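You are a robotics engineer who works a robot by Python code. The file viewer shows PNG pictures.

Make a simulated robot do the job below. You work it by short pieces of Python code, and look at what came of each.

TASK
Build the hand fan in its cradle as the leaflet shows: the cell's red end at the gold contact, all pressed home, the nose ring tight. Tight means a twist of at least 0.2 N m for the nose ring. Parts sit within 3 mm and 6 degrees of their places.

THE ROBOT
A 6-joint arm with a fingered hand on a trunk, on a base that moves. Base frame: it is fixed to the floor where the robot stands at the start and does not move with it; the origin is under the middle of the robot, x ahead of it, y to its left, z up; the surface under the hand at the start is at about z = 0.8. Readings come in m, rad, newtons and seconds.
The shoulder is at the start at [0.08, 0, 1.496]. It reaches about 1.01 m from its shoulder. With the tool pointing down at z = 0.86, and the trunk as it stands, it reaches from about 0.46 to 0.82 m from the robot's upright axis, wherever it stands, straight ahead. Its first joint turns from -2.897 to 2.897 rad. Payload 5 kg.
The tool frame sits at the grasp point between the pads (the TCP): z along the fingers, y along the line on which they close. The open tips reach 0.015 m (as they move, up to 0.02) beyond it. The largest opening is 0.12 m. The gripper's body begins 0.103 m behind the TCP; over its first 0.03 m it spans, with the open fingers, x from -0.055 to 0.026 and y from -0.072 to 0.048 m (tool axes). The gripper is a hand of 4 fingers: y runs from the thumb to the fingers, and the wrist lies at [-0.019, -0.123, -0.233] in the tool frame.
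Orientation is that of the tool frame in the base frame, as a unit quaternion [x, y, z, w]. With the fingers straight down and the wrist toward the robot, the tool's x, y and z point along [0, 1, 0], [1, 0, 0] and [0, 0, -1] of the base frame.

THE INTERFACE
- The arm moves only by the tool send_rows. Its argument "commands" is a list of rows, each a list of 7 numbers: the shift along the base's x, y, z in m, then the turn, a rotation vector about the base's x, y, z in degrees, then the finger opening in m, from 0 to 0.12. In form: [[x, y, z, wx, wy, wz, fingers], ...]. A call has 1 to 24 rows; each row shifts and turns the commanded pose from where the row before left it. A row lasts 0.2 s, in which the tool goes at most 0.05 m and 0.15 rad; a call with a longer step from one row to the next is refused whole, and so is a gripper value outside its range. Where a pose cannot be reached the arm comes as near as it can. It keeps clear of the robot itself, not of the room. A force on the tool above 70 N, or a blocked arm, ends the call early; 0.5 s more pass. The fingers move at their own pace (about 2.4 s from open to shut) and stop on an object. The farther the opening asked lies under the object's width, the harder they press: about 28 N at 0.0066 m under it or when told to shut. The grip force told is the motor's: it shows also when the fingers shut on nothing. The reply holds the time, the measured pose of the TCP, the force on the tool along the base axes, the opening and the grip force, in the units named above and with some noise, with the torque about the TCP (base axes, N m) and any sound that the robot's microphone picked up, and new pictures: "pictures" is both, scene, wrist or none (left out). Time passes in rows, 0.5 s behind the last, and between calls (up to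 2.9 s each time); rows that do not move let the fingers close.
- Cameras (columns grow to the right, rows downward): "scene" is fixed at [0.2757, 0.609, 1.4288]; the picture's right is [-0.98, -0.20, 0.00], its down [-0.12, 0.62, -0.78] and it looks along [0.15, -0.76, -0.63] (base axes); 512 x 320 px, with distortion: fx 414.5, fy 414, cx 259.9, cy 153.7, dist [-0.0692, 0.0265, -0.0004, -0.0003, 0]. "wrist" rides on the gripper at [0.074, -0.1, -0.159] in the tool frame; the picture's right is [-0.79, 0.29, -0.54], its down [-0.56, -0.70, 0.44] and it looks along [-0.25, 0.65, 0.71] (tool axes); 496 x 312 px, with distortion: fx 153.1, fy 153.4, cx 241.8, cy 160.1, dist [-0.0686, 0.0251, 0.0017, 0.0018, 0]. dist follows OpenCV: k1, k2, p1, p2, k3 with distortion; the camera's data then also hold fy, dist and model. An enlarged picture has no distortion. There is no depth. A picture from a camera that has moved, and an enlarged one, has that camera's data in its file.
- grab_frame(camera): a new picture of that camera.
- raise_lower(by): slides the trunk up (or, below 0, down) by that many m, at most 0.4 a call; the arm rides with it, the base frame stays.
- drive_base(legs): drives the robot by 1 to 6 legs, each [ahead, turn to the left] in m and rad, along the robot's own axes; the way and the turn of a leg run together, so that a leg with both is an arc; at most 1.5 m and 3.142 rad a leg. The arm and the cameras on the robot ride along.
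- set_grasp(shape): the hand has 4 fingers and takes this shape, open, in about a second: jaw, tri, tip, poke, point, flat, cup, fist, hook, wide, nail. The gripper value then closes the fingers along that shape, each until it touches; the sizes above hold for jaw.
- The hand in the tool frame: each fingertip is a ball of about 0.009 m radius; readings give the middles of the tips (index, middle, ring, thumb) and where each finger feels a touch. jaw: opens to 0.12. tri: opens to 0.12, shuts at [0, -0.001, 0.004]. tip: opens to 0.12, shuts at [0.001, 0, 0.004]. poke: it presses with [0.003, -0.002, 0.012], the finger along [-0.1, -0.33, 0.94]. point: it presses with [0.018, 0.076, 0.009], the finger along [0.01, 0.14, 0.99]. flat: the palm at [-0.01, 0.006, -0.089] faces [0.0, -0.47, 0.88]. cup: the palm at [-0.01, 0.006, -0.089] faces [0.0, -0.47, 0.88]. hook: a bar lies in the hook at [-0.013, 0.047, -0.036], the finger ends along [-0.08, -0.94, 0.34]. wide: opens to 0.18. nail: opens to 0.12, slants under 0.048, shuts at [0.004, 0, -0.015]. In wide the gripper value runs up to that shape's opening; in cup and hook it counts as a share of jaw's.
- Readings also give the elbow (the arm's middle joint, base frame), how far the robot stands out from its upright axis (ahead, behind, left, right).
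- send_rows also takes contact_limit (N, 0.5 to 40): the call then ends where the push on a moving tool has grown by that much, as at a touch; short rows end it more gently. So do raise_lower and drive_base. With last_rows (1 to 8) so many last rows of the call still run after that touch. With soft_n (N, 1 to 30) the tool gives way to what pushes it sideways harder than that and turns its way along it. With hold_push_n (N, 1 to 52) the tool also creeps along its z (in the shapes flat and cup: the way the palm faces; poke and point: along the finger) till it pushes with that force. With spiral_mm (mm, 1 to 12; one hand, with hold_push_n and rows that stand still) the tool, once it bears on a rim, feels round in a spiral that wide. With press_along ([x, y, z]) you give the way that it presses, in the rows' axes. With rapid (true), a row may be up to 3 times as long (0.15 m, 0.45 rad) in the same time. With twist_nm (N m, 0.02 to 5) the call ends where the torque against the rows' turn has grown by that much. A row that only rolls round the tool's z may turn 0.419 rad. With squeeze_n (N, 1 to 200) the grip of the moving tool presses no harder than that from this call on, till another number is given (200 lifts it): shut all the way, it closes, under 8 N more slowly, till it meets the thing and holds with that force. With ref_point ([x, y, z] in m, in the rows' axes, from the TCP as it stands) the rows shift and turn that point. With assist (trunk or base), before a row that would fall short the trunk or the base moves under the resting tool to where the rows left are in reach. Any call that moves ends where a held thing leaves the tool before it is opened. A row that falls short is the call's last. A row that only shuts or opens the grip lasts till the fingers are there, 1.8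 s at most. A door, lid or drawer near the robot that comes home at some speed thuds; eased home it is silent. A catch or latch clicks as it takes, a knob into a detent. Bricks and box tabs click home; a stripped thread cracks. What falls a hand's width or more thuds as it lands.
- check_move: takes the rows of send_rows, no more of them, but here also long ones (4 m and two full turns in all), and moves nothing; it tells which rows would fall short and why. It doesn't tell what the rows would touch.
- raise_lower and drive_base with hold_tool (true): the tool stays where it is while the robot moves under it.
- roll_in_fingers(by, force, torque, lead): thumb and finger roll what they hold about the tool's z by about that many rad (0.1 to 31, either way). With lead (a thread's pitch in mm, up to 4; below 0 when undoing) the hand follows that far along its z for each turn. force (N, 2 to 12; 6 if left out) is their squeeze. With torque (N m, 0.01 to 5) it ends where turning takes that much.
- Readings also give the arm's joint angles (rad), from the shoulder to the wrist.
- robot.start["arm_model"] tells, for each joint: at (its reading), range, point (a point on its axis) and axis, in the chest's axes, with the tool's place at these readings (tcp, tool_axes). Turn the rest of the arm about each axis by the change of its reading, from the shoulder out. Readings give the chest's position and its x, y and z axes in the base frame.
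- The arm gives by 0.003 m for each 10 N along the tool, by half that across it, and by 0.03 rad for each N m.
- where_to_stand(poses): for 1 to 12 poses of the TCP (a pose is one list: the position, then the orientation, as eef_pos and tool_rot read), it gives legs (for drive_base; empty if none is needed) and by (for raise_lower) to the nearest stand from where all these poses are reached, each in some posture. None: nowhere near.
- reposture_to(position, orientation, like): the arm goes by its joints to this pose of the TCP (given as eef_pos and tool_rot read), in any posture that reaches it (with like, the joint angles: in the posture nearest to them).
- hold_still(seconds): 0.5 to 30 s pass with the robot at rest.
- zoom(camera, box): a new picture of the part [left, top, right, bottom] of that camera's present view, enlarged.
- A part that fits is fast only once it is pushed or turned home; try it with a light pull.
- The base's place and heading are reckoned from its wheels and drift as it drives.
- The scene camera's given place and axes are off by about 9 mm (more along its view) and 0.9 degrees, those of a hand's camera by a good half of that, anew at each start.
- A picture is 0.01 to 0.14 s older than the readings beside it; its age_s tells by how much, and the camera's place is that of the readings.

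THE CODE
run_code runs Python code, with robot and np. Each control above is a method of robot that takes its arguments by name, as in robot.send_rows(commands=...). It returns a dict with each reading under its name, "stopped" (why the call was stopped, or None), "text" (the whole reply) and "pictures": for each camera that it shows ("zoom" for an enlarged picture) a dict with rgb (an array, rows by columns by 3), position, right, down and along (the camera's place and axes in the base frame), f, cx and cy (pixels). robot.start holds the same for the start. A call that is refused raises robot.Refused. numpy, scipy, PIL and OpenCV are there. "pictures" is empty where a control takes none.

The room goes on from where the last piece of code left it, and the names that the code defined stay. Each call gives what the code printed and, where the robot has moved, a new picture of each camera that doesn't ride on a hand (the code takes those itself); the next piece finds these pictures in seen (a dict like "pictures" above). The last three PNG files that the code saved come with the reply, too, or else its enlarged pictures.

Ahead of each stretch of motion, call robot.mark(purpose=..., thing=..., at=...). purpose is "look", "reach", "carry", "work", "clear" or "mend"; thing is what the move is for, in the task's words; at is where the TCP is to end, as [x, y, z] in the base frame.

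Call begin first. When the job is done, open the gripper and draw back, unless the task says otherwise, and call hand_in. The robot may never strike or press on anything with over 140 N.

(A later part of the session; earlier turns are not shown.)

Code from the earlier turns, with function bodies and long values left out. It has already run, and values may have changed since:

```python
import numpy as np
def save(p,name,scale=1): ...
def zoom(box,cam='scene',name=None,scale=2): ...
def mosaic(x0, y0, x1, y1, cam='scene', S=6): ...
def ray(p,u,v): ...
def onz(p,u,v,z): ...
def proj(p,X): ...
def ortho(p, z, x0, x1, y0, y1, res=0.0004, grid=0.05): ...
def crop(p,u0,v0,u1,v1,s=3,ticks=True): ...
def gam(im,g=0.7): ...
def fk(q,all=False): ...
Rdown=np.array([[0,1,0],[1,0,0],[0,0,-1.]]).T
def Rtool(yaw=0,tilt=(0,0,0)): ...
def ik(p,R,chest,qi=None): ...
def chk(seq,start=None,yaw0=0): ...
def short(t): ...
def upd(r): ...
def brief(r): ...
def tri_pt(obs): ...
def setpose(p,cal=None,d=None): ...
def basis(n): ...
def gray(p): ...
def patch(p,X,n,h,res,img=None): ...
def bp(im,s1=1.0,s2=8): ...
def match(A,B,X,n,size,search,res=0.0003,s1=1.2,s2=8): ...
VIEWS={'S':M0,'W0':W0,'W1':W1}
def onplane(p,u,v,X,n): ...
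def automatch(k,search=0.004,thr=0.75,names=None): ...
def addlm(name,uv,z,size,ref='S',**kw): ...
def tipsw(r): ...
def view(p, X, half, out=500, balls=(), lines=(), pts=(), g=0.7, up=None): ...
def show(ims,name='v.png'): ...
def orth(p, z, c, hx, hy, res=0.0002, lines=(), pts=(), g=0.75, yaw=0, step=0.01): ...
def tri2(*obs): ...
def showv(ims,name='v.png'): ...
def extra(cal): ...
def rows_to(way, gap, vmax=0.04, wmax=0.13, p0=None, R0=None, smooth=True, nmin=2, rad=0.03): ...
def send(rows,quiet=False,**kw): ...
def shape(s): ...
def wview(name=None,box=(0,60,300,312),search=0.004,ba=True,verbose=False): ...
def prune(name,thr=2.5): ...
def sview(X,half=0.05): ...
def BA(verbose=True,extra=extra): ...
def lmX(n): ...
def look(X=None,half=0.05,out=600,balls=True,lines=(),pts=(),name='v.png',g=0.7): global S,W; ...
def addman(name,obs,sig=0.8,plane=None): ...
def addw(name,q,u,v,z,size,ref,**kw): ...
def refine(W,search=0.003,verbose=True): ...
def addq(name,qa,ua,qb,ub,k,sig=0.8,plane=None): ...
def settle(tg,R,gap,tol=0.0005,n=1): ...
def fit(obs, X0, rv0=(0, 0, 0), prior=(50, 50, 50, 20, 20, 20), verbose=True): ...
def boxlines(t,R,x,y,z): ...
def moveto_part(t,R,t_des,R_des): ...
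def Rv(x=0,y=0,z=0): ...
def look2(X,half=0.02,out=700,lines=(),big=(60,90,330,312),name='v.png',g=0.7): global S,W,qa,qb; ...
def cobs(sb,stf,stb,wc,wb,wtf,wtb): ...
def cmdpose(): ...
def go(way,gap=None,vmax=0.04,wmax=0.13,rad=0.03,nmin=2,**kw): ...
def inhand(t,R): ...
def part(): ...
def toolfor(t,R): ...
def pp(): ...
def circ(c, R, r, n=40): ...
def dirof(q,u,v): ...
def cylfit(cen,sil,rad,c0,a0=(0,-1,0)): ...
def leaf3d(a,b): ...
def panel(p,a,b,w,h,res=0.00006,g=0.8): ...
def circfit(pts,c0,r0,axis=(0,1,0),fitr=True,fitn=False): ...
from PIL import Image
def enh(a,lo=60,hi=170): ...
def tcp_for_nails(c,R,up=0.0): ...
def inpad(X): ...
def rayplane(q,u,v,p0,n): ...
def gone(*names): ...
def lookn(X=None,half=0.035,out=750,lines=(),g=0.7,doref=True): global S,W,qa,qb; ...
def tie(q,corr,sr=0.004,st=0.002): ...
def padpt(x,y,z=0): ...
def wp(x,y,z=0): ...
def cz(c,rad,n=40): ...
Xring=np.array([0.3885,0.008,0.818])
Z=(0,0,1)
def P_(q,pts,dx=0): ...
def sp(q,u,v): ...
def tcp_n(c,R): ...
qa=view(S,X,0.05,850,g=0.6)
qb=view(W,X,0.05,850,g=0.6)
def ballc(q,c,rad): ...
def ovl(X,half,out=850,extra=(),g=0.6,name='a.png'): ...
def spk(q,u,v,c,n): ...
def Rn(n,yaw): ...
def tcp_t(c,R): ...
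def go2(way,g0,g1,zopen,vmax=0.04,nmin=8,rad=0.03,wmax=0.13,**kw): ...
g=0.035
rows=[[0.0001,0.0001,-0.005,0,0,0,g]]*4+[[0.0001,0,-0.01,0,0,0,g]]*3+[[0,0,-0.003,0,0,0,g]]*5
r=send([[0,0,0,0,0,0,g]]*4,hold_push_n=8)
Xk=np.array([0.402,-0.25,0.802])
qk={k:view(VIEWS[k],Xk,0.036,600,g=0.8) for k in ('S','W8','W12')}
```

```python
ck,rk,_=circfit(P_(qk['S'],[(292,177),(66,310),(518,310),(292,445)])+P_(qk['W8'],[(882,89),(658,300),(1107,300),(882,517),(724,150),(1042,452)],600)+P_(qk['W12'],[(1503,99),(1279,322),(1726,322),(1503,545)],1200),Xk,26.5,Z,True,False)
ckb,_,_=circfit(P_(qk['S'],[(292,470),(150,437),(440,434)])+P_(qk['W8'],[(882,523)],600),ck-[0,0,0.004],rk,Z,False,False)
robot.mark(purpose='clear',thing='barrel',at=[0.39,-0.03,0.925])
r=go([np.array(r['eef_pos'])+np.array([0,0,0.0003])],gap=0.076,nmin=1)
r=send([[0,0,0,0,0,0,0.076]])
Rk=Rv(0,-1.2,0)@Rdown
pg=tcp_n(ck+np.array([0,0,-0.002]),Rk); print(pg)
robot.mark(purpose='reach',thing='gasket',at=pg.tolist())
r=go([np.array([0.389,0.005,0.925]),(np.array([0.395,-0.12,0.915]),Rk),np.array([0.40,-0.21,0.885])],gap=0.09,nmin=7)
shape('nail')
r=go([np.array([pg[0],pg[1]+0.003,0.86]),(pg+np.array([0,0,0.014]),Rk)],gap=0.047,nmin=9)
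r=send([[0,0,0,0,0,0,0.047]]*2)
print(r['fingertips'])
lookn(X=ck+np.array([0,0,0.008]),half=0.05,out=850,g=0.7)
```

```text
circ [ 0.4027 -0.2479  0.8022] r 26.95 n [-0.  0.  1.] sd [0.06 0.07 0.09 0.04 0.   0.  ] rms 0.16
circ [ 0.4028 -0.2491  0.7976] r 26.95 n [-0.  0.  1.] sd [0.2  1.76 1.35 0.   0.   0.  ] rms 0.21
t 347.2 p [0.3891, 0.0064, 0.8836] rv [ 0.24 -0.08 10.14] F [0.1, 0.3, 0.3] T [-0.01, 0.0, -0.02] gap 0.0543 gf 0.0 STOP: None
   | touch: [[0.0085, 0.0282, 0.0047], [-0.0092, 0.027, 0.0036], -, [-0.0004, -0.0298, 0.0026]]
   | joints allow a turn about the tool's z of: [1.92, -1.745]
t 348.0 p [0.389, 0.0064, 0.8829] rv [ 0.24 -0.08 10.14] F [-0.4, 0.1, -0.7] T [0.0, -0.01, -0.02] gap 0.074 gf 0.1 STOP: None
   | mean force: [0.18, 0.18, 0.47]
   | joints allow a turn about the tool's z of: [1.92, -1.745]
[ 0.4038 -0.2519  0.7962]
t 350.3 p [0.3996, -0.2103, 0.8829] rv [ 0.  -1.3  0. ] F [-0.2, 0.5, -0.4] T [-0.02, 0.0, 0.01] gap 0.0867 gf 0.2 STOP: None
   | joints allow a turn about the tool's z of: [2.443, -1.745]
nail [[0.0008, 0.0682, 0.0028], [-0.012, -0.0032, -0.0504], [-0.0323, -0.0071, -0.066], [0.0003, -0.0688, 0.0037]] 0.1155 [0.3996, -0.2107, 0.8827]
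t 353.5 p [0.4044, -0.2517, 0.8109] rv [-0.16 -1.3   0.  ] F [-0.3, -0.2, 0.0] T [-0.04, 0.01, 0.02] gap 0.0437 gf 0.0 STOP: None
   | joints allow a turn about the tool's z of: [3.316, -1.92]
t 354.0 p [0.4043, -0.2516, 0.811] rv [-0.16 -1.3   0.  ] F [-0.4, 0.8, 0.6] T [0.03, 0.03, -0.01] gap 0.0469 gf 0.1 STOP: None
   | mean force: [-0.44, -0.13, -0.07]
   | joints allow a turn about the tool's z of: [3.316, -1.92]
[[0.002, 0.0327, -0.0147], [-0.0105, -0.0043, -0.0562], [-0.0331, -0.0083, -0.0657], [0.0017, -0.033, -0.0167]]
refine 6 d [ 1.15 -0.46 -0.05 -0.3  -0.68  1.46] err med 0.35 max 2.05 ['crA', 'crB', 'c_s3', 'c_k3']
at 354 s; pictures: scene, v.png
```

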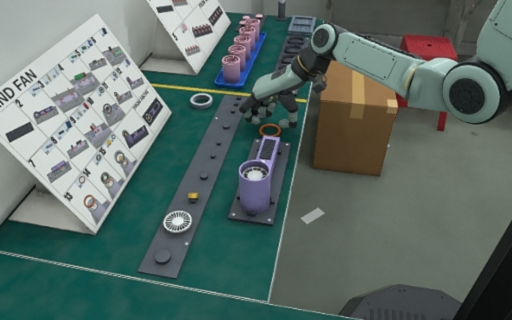

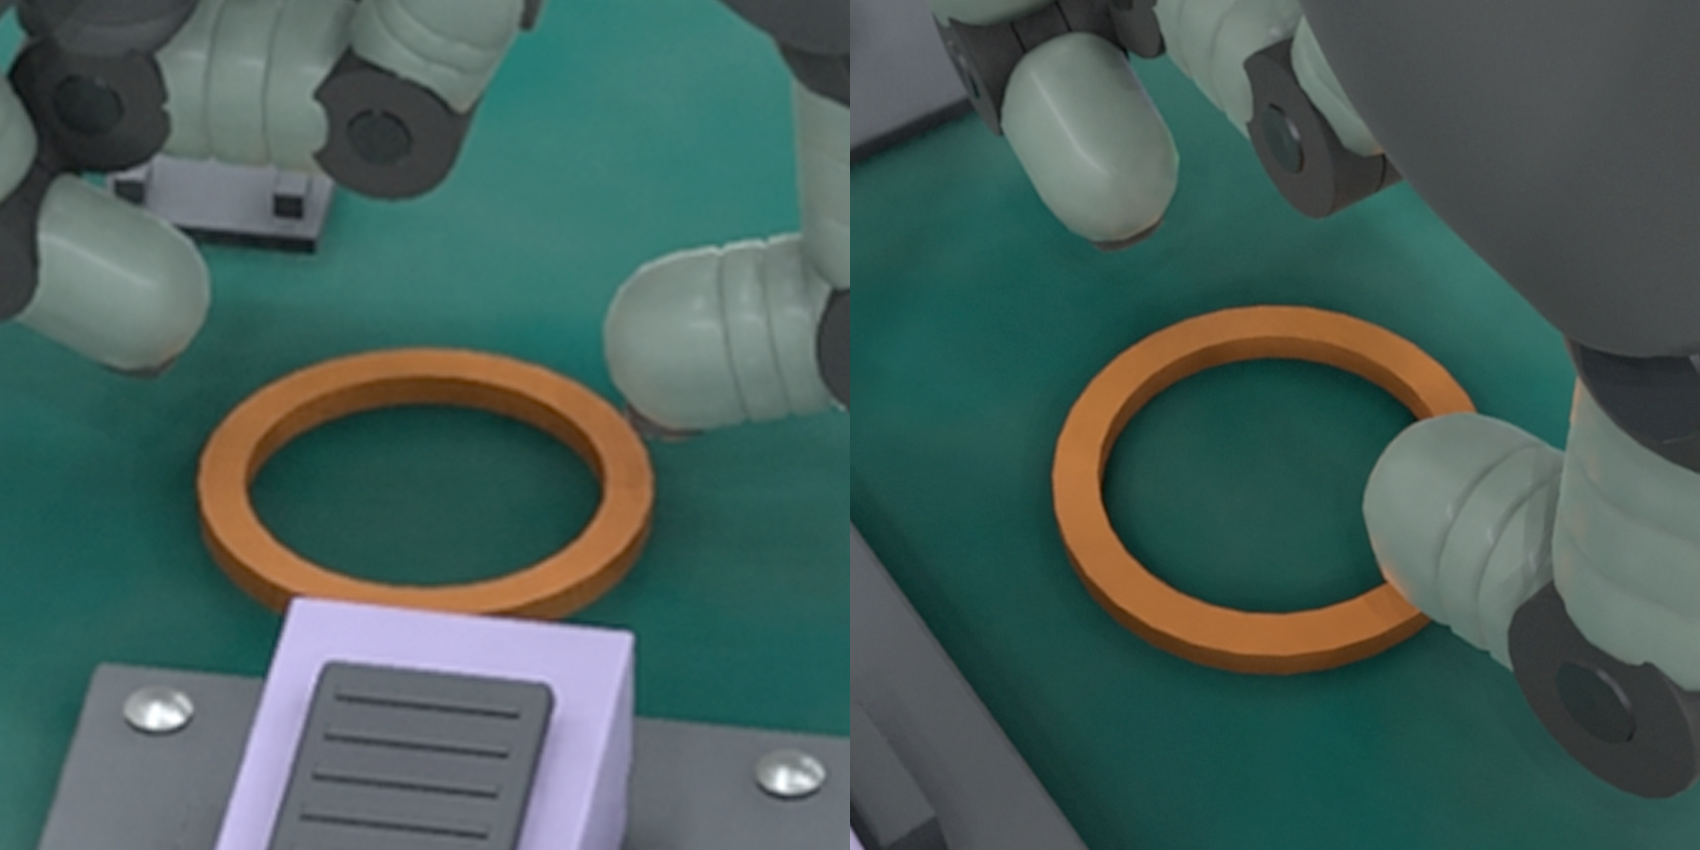

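```python
ck2,_,_=circfit(P_(qa,[(425,348),(197,482),(655,482),(280,380),(570,378)])+P_(qb,[(1275,305),(1053,478),(1275,657),(1120,608),(1120,358),(1430,355)],850),ck,26.95,Z,False,False)
bi=tri2((qa,134,296),(qb,254,167)); bt=tri2((qa,691,345),(qb,614,513))
print(np.round((bi[0]-ck2)*1e3,1),bi[1],np.round((bt[0]-ck2)*1e3,1),bt[1])
ovl(ck+np.array([0,0,0.008]),0.05,extra=[cz(ck2,0.027)],g=0.7)
```

```text
circ [ 0.4026 -0.248   0.8022] r 26.95 n [0. 0. 1.] sd [0.08 0.12 0.12 0.   0.   0.  ] rms 0.13
[34.8  0.2 23. ] 0.35 [-30.9  -0.9  22.7] 0.31
at 354 s; pictures: a.png
```

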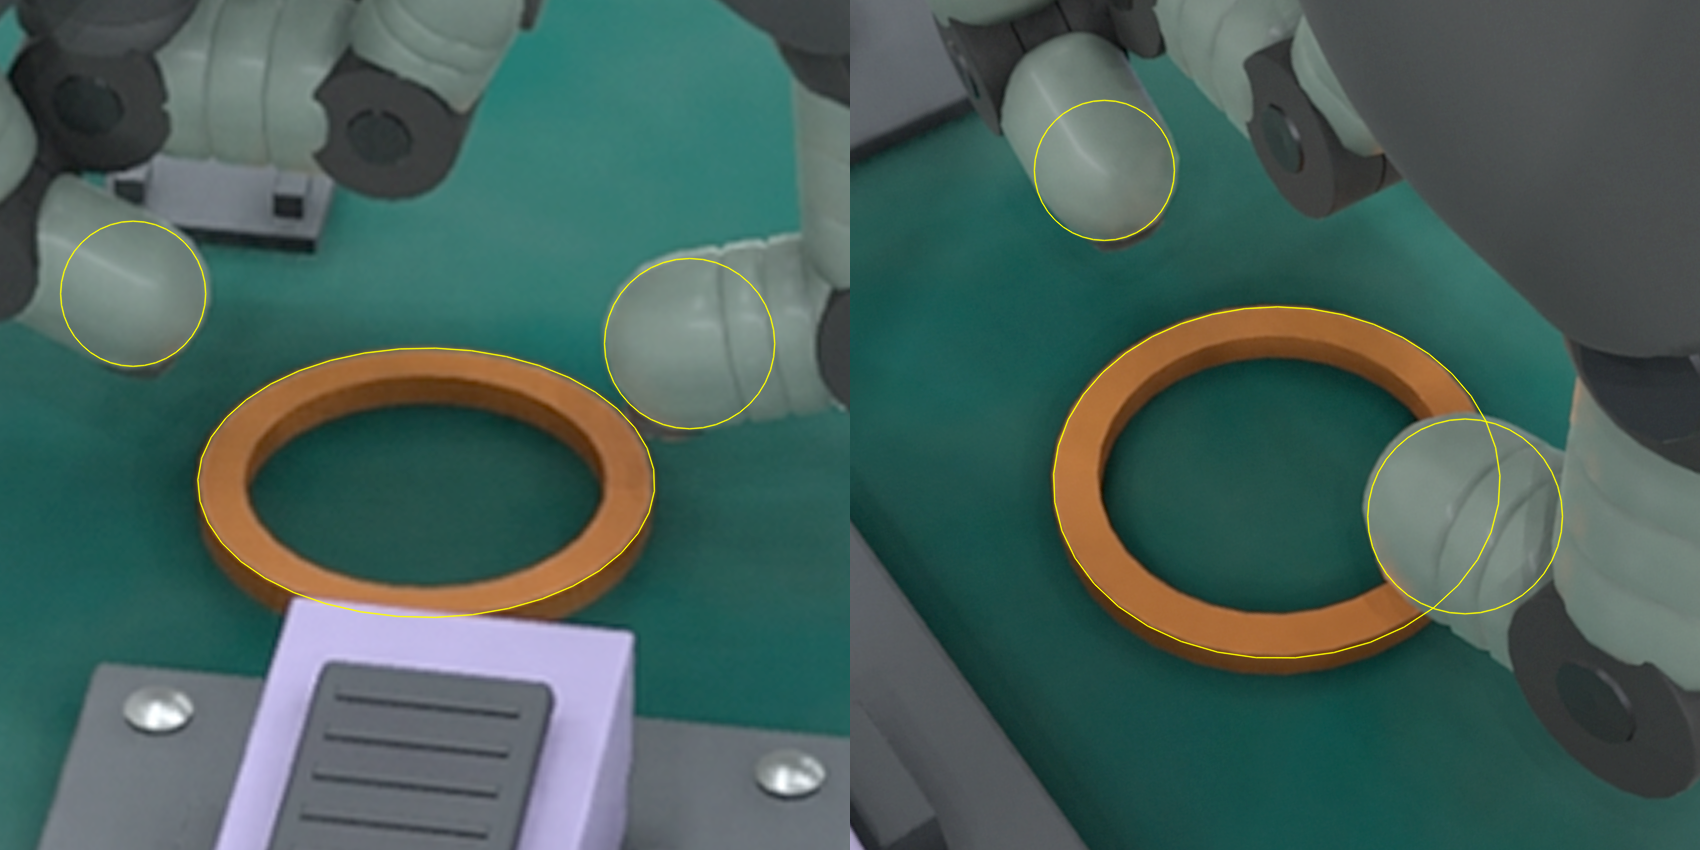

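```python
r=send([[-0.0014,0.0002,-0.005,0,0.5,0,0.047],[-0.0008,0,-0.005,0,0.5,0,0.047],[0,0,-0.003,0,0,0,0.047],[0,0,-0.002,0,0,0,0.047],[0,0,0,0,0,0,0.047]],contact_limit=1.5)
lookn(X=ck+np.array([0,0,0.003]),half=0.05,out=850,g=0.7)
```

```text
t 355.6 p [0.4022, -0.2517, 0.7974] rv [0.08 0.08 0.16] F [0.0, 0.2, 1.5] T [-0.02, 0.01, 0.01] gap 0.0478 gf 0.1 STOP: stopped in row 5: the force on the tool changed by as much as was asked; the commanded pose now lies on the row's line, as far along as the tool got
   | touch: [-, -, -, [-0.0002, -0.0258, -0.0075]]
   | joints allow a turn about the tool's z of: [2.967, -1.571]
   | stopped in row 5: the force on the tool changed by as much as was asked; the commanded pose now lies on the row's line, as far along as the tool got
refine 5 d [ 0.69  0.07 -0.77 -0.54 -1.59 -1.1 ] err med 0.56 max 2.25 ['crA', 'crB', 'c_s3', 'c_k3']
at 356 s; pictures: scene, v.png
```

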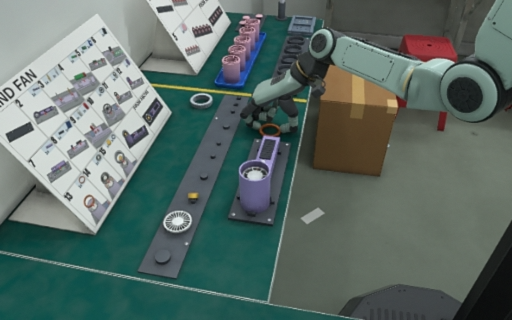

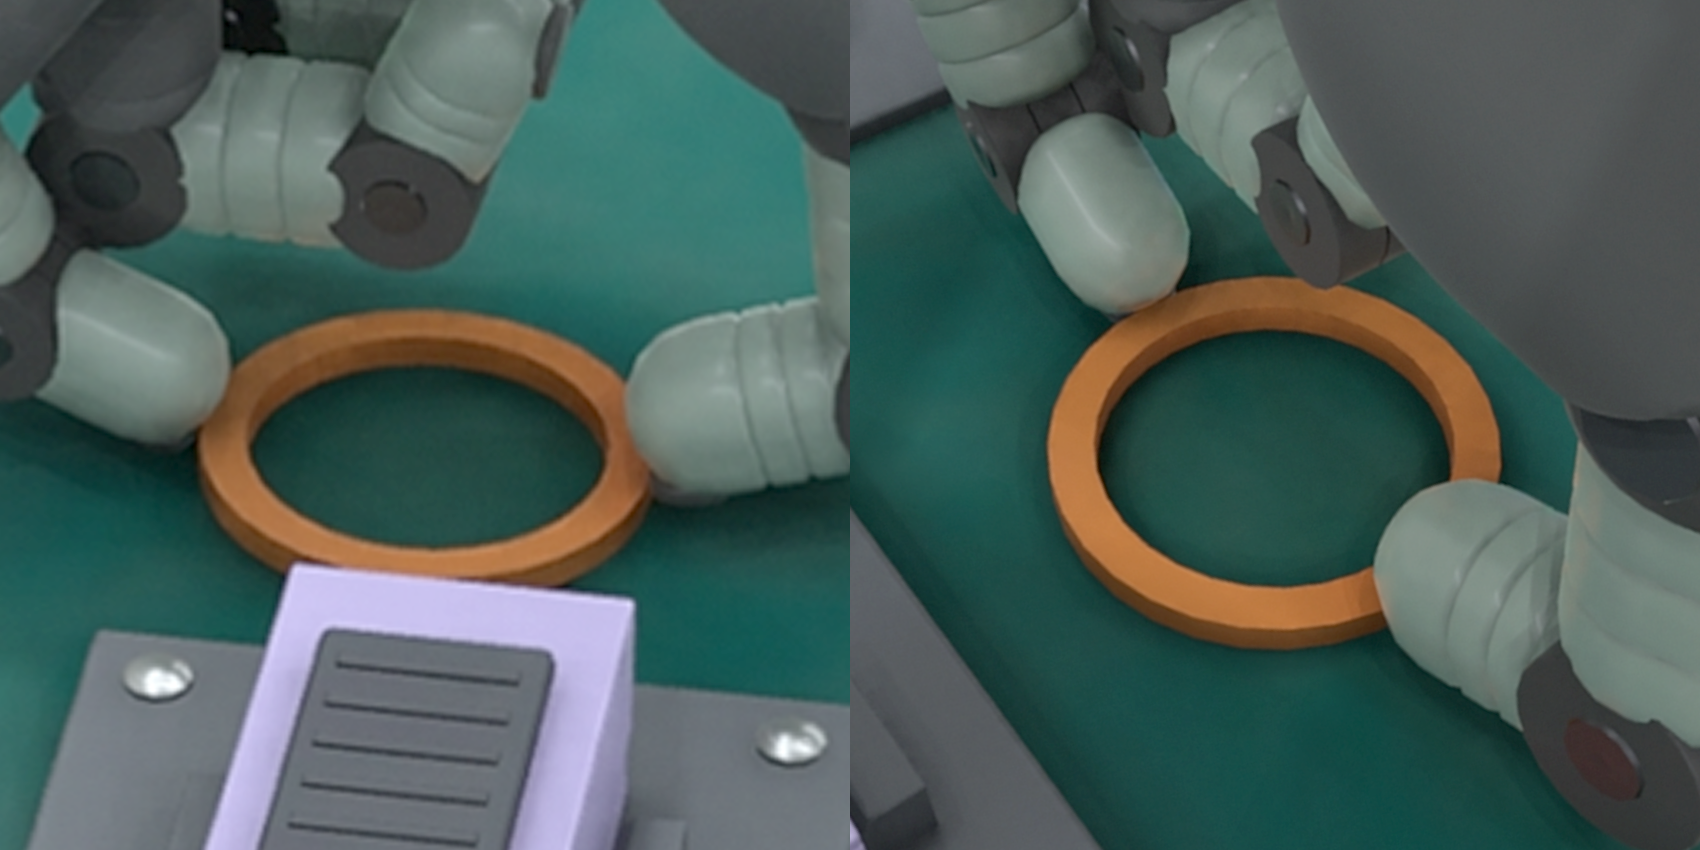

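```python
ck2,_,nk=circfit(P_(qa,[(425,309),(198,443),(280,343),(570,337),(560,556)])+P_(qb,[(1275,276),(1047,448),(1275,629),(1110,574),(1120,328),(1430,325),(1501,450)],850),ck,26.95,Z,False,True)
bi=tri2((qa,155,368),(qb,267,243)); bt=tri2((qa,712,408),(qb,623,578))
print(np.round((bi[0]-ck2)*1e3,1),bi[1],np.round((bt[0]-ck2)*1e3,1),bt[1])
ovl(ck+np.array([0,0,0.003]),0.05,extra=[cz(ck2,0.027)],g=0.7)
```

```text
circ [ 0.4026 -0.2478  0.8028] r 26.95 n [0.001 0.01  1.   ] sd [0.13 0.12 0.16 0.   0.45 0.45] rms 0.29
[32.3  0.6  7.6] 0.23 [-33.7  -0.6   8.6] 0.19
at 356 s; pictures: a.png
```

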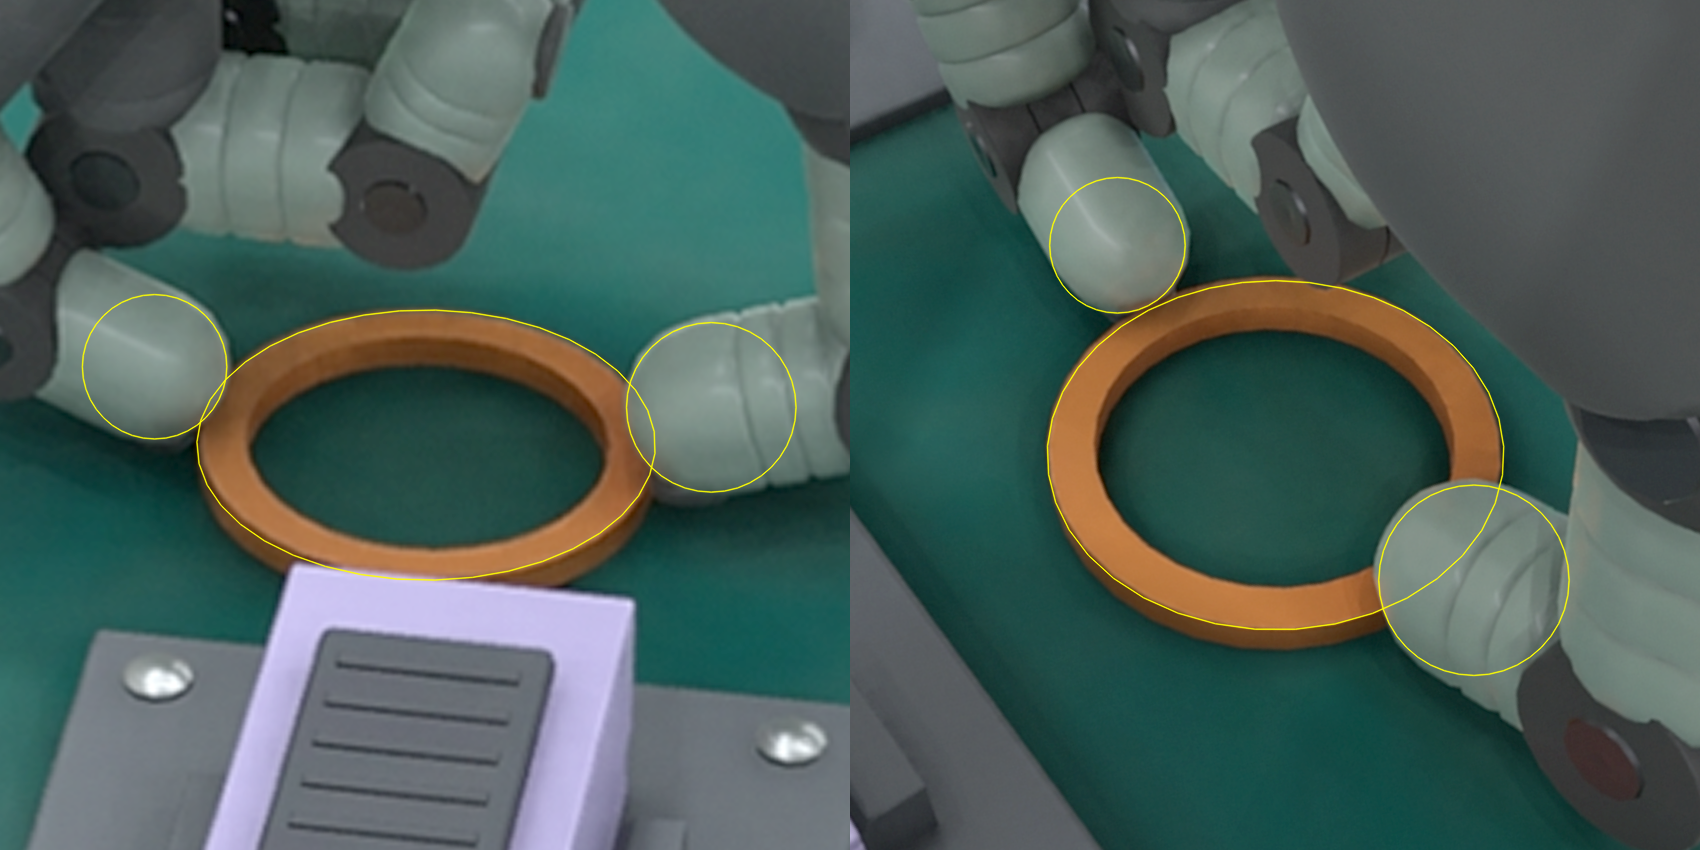

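```python
r=send([[0,0,0,0,0,0,0.0]]*3,squeeze_n=5)
robot.mark(purpose='carry',thing='gasket',at=[0.388,0.0038,0.890])
if r['finger_gap']>0.04:
    r=send([[0,0,0.004,0,0,0,0],[0,0,0.008,0,0,0,0]])
if r['finger_gap']>0.04 and not r['stopped']:
    r=go([np.array([0.402,-0.25,0.86]),np.array([0.395,-0.12,0.92]),np.array([0.388,0.002,0.92]),(np.array([0.3875,0.0032,0.898]),Rv(0,-1.5,0)@Rdown)],gap=0,vmax=0.033,nmin=10)
    r=send([[0,0,0,0,0,0,0]])
    lookn(X=np.array([0.388,0.008,0.898]),half=0.04,out=850,g=0.8)
else: lookn(X=ck+np.array([0,0,0.008]),half=0.05,out=850,g=0.7)
```

```text
t 356.6 p [0.4019, -0.2518, 0.7974] rv [0.08 0.08 0.16] F [-0.5, 0.3, 2.3] T [0.03, 0.05, 0.03] gap 0.0417 gf 0.1 STOP: None
   | mean force: [-0.03, 0.21, 1.69]
   | touch: [-, -, -, [0.0026, -0.026, -0.0063]]
   | joints allow a turn about the tool's z of: [2.967, -1.571]
t 357.9 p [0.4013, -0.2518, 0.8088] rv [0.   0.   0.16] F [0.0, 0.4, 0.2] T [0.01, 0.01, -0.03] gap 0.0303 gf 0.1 STOP: None
   | joints allow a turn about the tool's z of: [3.142, -1.745]
refine 7 d [ 1.4  -0.1  -0.55 -0.87 -0.7  -1.19] err med 0.58 max 2.34 ['crA', 'crB', 'mat14', 'c_s3', 'c_k3']
at 359 s; pictures: scene, v.png
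```

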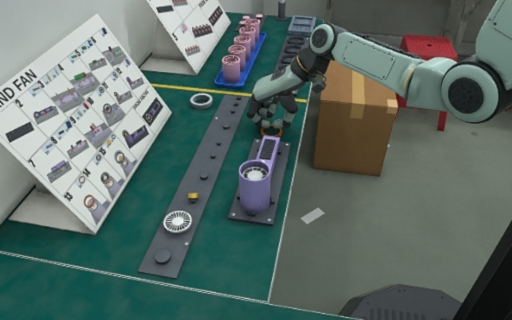

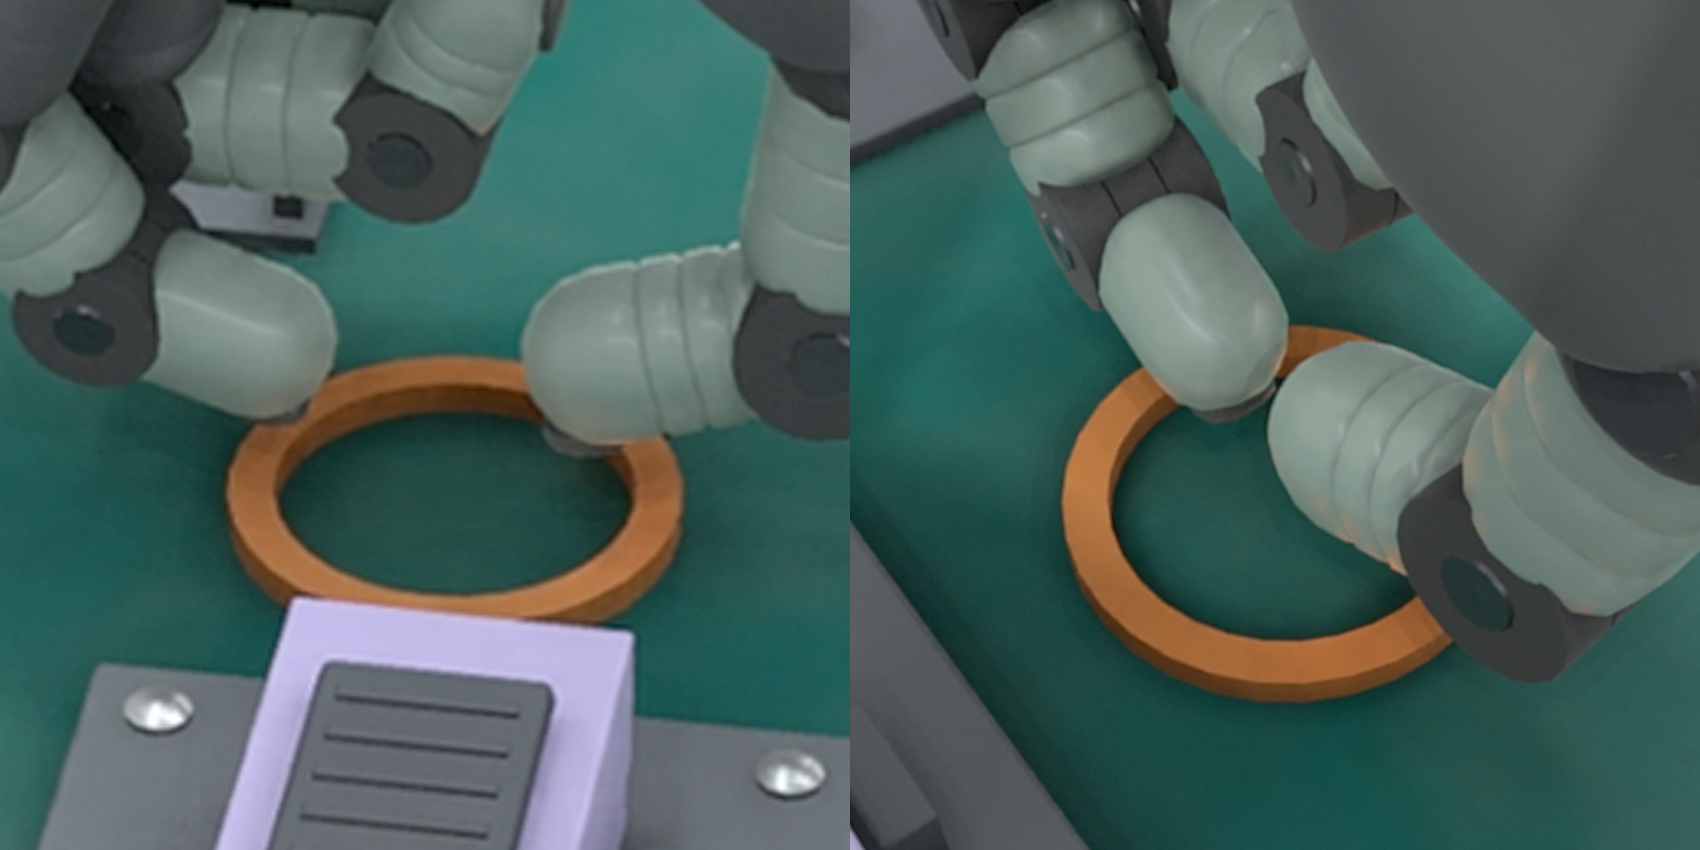

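```python
robot.mark(purpose='mend',thing='gasket',at=[0.399,-0.251,0.796])
r=send([[-0.002,0.0005,0.008,0,0,0,0.040],[-0.0005,0,0.002,0,0,0,0.052],[0,0,0,0,0,0,0.052],[0,0,0,0,0,0,0.052]])
print(r['fingertips'])
lookn(X=ck+np.array([-0.003,0,0.012]),half=0.05,out=850,g=0.7)
```

```text
t 360.3 p [0.4002, -0.2503, 0.8195] rv [0.08 0.08 0.16] F [0.4, -0.9, -0.8] T [0.01, -0.03, 0.0] gap 0.0508 gf 0.0 STOP: None
   | mean force: [0.19, 0.0, 0.1]
   | joints allow a turn about the tool's z of: [3.316, -1.92]
[[0.0014, 0.0345, -0.0114], [-0.0111, -0.0043, -0.0554], [-0.0329, -0.0082, -0.0668], [0.0024, -0.0355, -0.0137]]
refine 8 d [ 0.65 -0.45 -0.72 -0.22 -0.97 -1.11] err med 0.56 max 1.76 ['crA', 'crB', 'mat16', 'c_s3', 'c_k3']
at 360 s; pictures: scene, v.png
```

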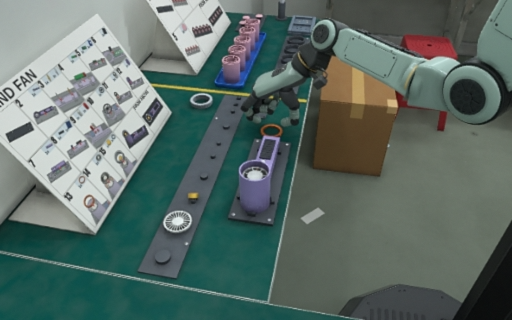

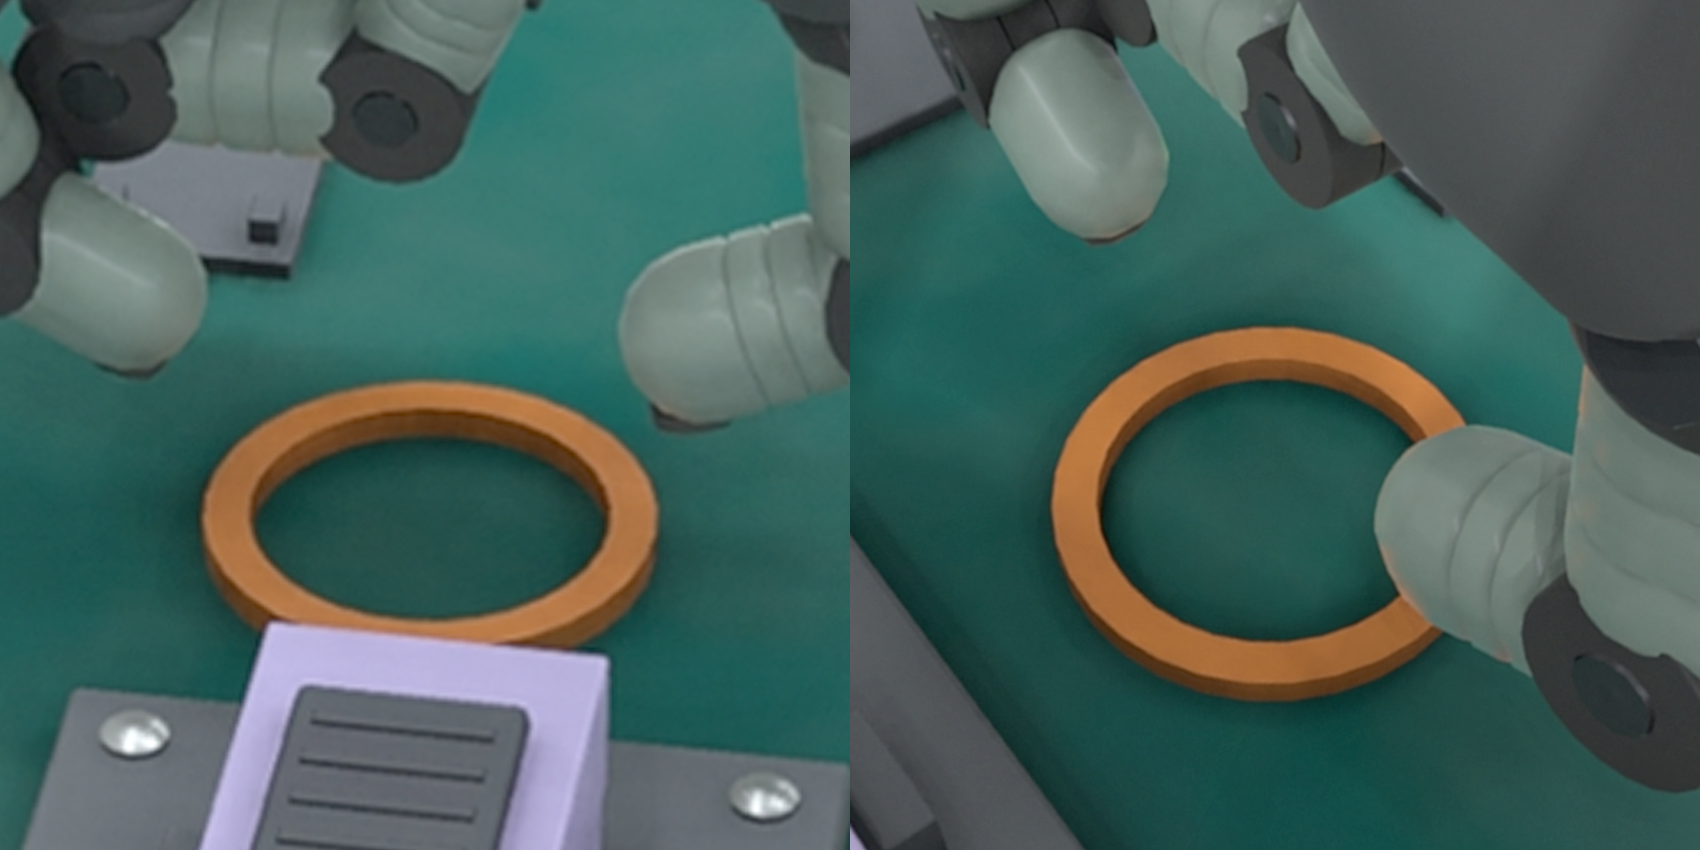

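```python
ck2,_,_=circfit(P_(qa,[(430,380),(202,516),(659,516),(285,412),(575,410)])+P_(qb,[(1275,326),(1052,503),(1275,684),(1120,634),(1120,381),(1430,378)],850),ck,26.95,Z,False,False)
bi=tri2((qa,131,297),(qb,243,165)); bt=tri2((qa,706,336),(qb,625,525))
print(np.round((bi[0]-ck2)*1e3,1),bi[1],np.round((bt[0]-ck2)*1e3,1),bt[1])
ovl(ck+np.array([-0.003,0,0.012]),0.05,extra=[cz(ck2,0.027)],g=0.7)
```

```text
circ [ 0.399  -0.2472  0.8022] r 26.95 n [0. 0. 1.] sd [0.08 0.11 0.12 0.   0.   0.  ] rms 0.18
[35.6  0.2 27.5] 0.38 [-32.2  -0.9  28.4] 0.13
at 360 s; pictures: a.png
```

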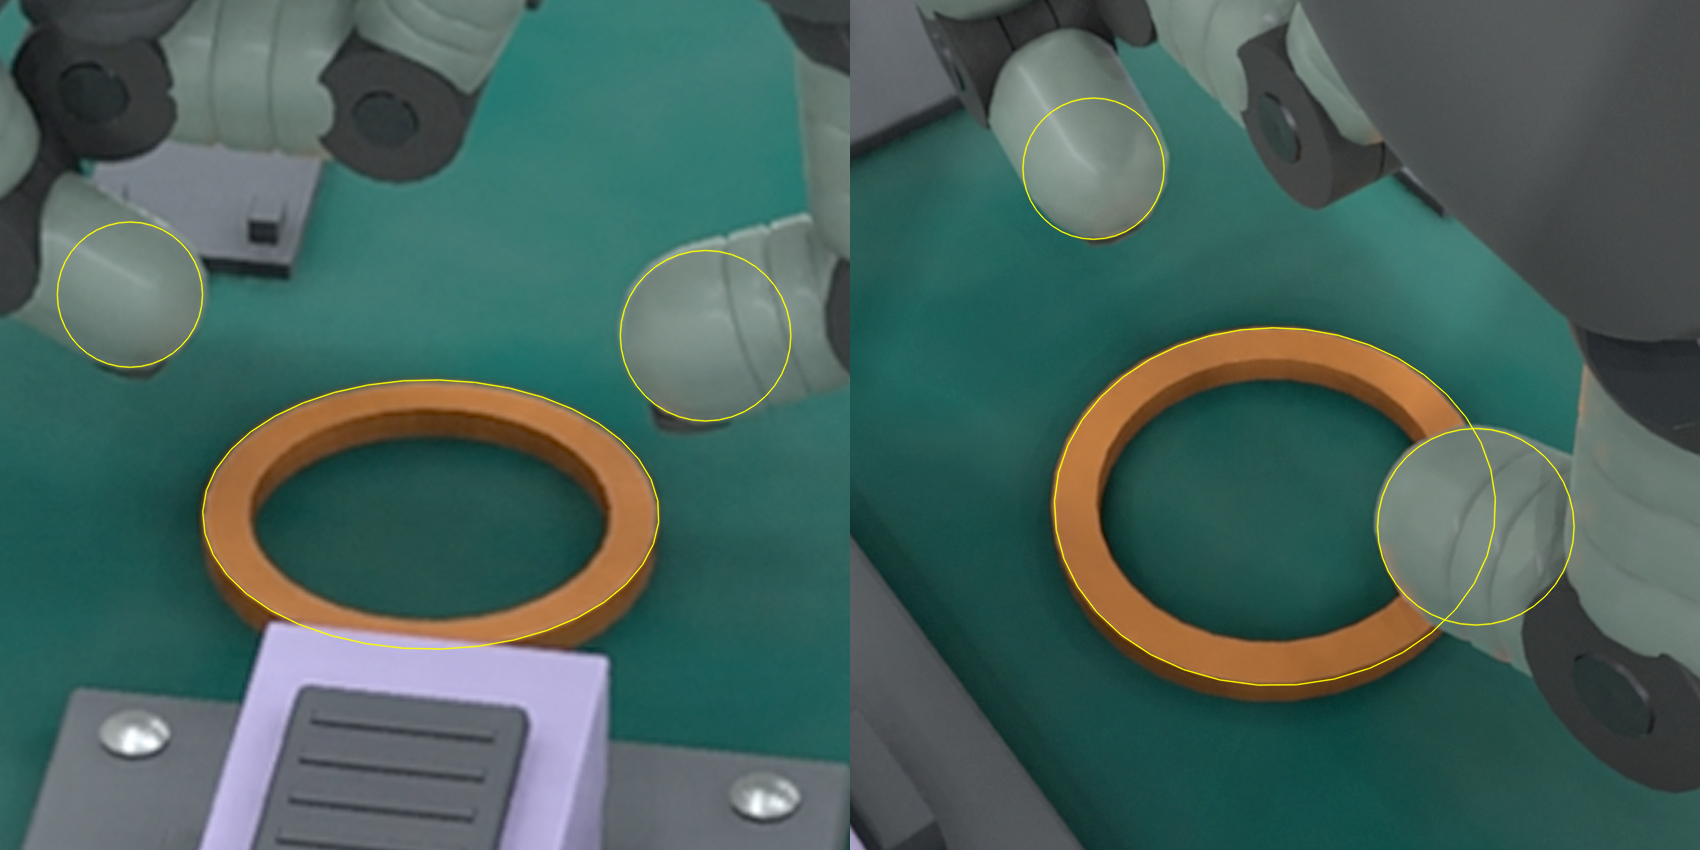

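```python
gg=0.052
r=send([[-0.0015,0.0002,-0.007,0,0,0,gg],[-0.0013,0,-0.007,0,0,0,gg],[0,0,-0.003,0,0,0,gg],[0,0,-0.002,0,0,0,gg],[0,0,-0.002,0,0,0,gg],[0,0,0,0,0,0,gg]],contact_limit=1.5)
lookn(X=ck2+np.array([0,0,0.003]),half=0.05,out=850,g=0.7)
```

```text
t 362.3 p [0.396, -0.2504, 0.7989] rv [ 0.08 -0.08  0.16] F [1.1, 0.2, 2.2] T [-0.01, -0.05, 0.01] gap 0.0516 gf 0.0 STOP: stopped in row 6: the force on the tool changed by as much as was asked; the commanded pose now lies on the row's line, as far along as the tool got
   | touch: [[0.0062, 0.0305, -0.0024], -, -, -]
   | joints allow a turn about the tool's z of: [3.142, -1.745]
   | stopped in row 6: the force on the tool changed by as much as was asked; the commanded pose now lies on the row's line, as far along as the tool got
refine 5 d [ 0.91 -0.68 -0.6  -0.4  -0.88 -0.72] err med 0.67 max 1.90 ['crA', 'crB', 'c_s3', 'c_k3']
at 362 s; pictures: scene, v.png
```

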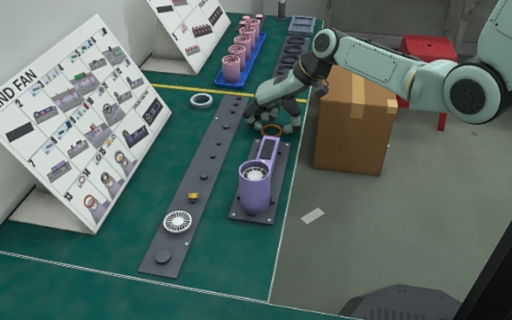

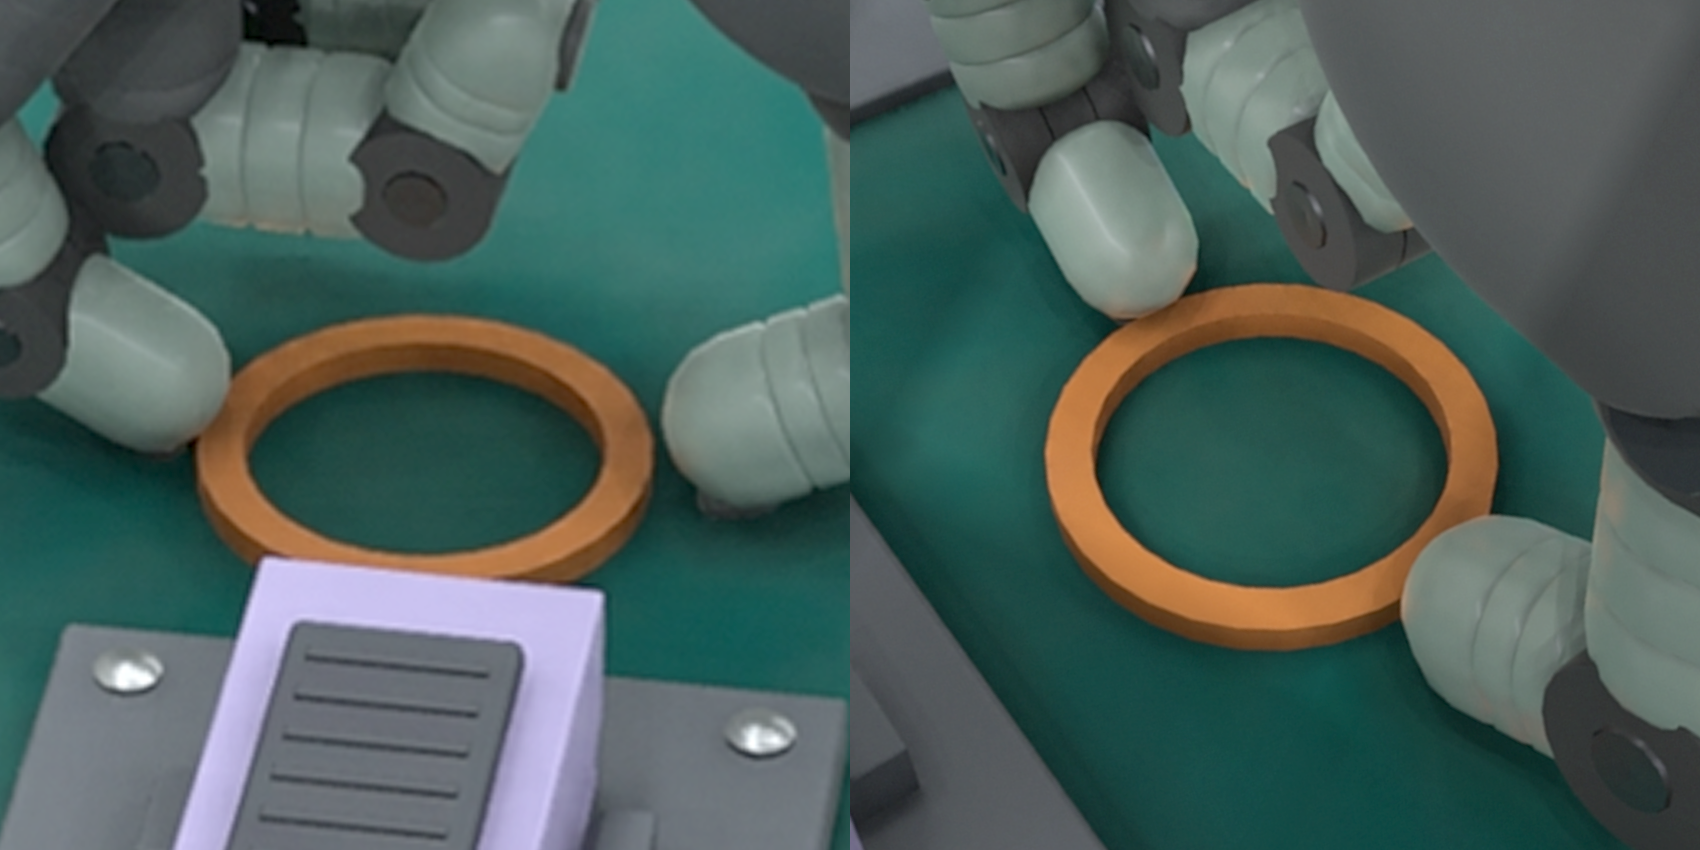

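```python
ck3,_,_=circfit(P_(qa,[(425,314),(196,450),(654,450),(280,346),(570,344)])+P_(qb,[(1272,283),(1045,455),(1275,630),(1110,578),(1120,333),(1430,334),(1499,455)],850),ck,26.95,Z,False,False)
bi=tri2((qa,156,377),(qb,276,250)); bt=tri2((qa,749,420),(qb,650,613))
print(np.round((bi[0]-ck3)*1e3,1),bi[1],np.round((bt[0]-ck3)*1e3,1),bt[1]); print(r['fingertips'])
```

```text
circ [ 0.3989 -0.247   0.8023] r 26.95 n [ 0. -0.  1.] sd [0.08 0.11 0.11 0.   0.   0.  ] rms 0.20
[32.3 -0.4  6.3] 0.2 [-38.   -1.5   7.3] 0.23
[[0.0021, 0.0343, -0.012], [-0.0111, -0.0043, -0.0554], [-0.0329, -0.0082, -0.0668], [0.0022, -0.0361, -0.0126]]
at 362 s; pictures: none, as the robot has not moved
```

```python
r=send([[0.0012,0.0003,-0.0010,0,0,0,0.0]]+[[0,0,0,0,0,0,0.0]]*6,squeeze_n=5)
print(r['fingertips'])
lookn(X=ck2+np.array([0,0,0.003]),half=0.05,out=850,g=0.7)
```

```text
t 364.0 p [0.3973, -0.2498, 0.7972] rv [0.08 0.08 0.16] F [-0.3, 0.1, -0.2] T [0.02, -0.02, 0.0] gap 0.0461 gf 4.7 STOP: None
   | mean force: [0.07, 0.07, 0.05]
   | touch: [[0.0041, 0.0262, -0.0062], -, -, [0.0034, -0.027, -0.0056]]
   | joints allow a turn about the tool's z of: [3.142, -1.745]
[[0.0033, 0.0308, -0.0145], [-0.0106, -0.0045, -0.0653], [-0.0332, -0.0066, -0.0748], [0.0026, -0.0341, -0.0151]]
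refine 5 d [ 0.7  -1.18 -0.15 -0.27 -2.13 -0.76] err med 0.66 max 2.27 ['crA', 'crB', 'c_s3', 'c_k3']
at 364 s; pictures: scene, v.png
```

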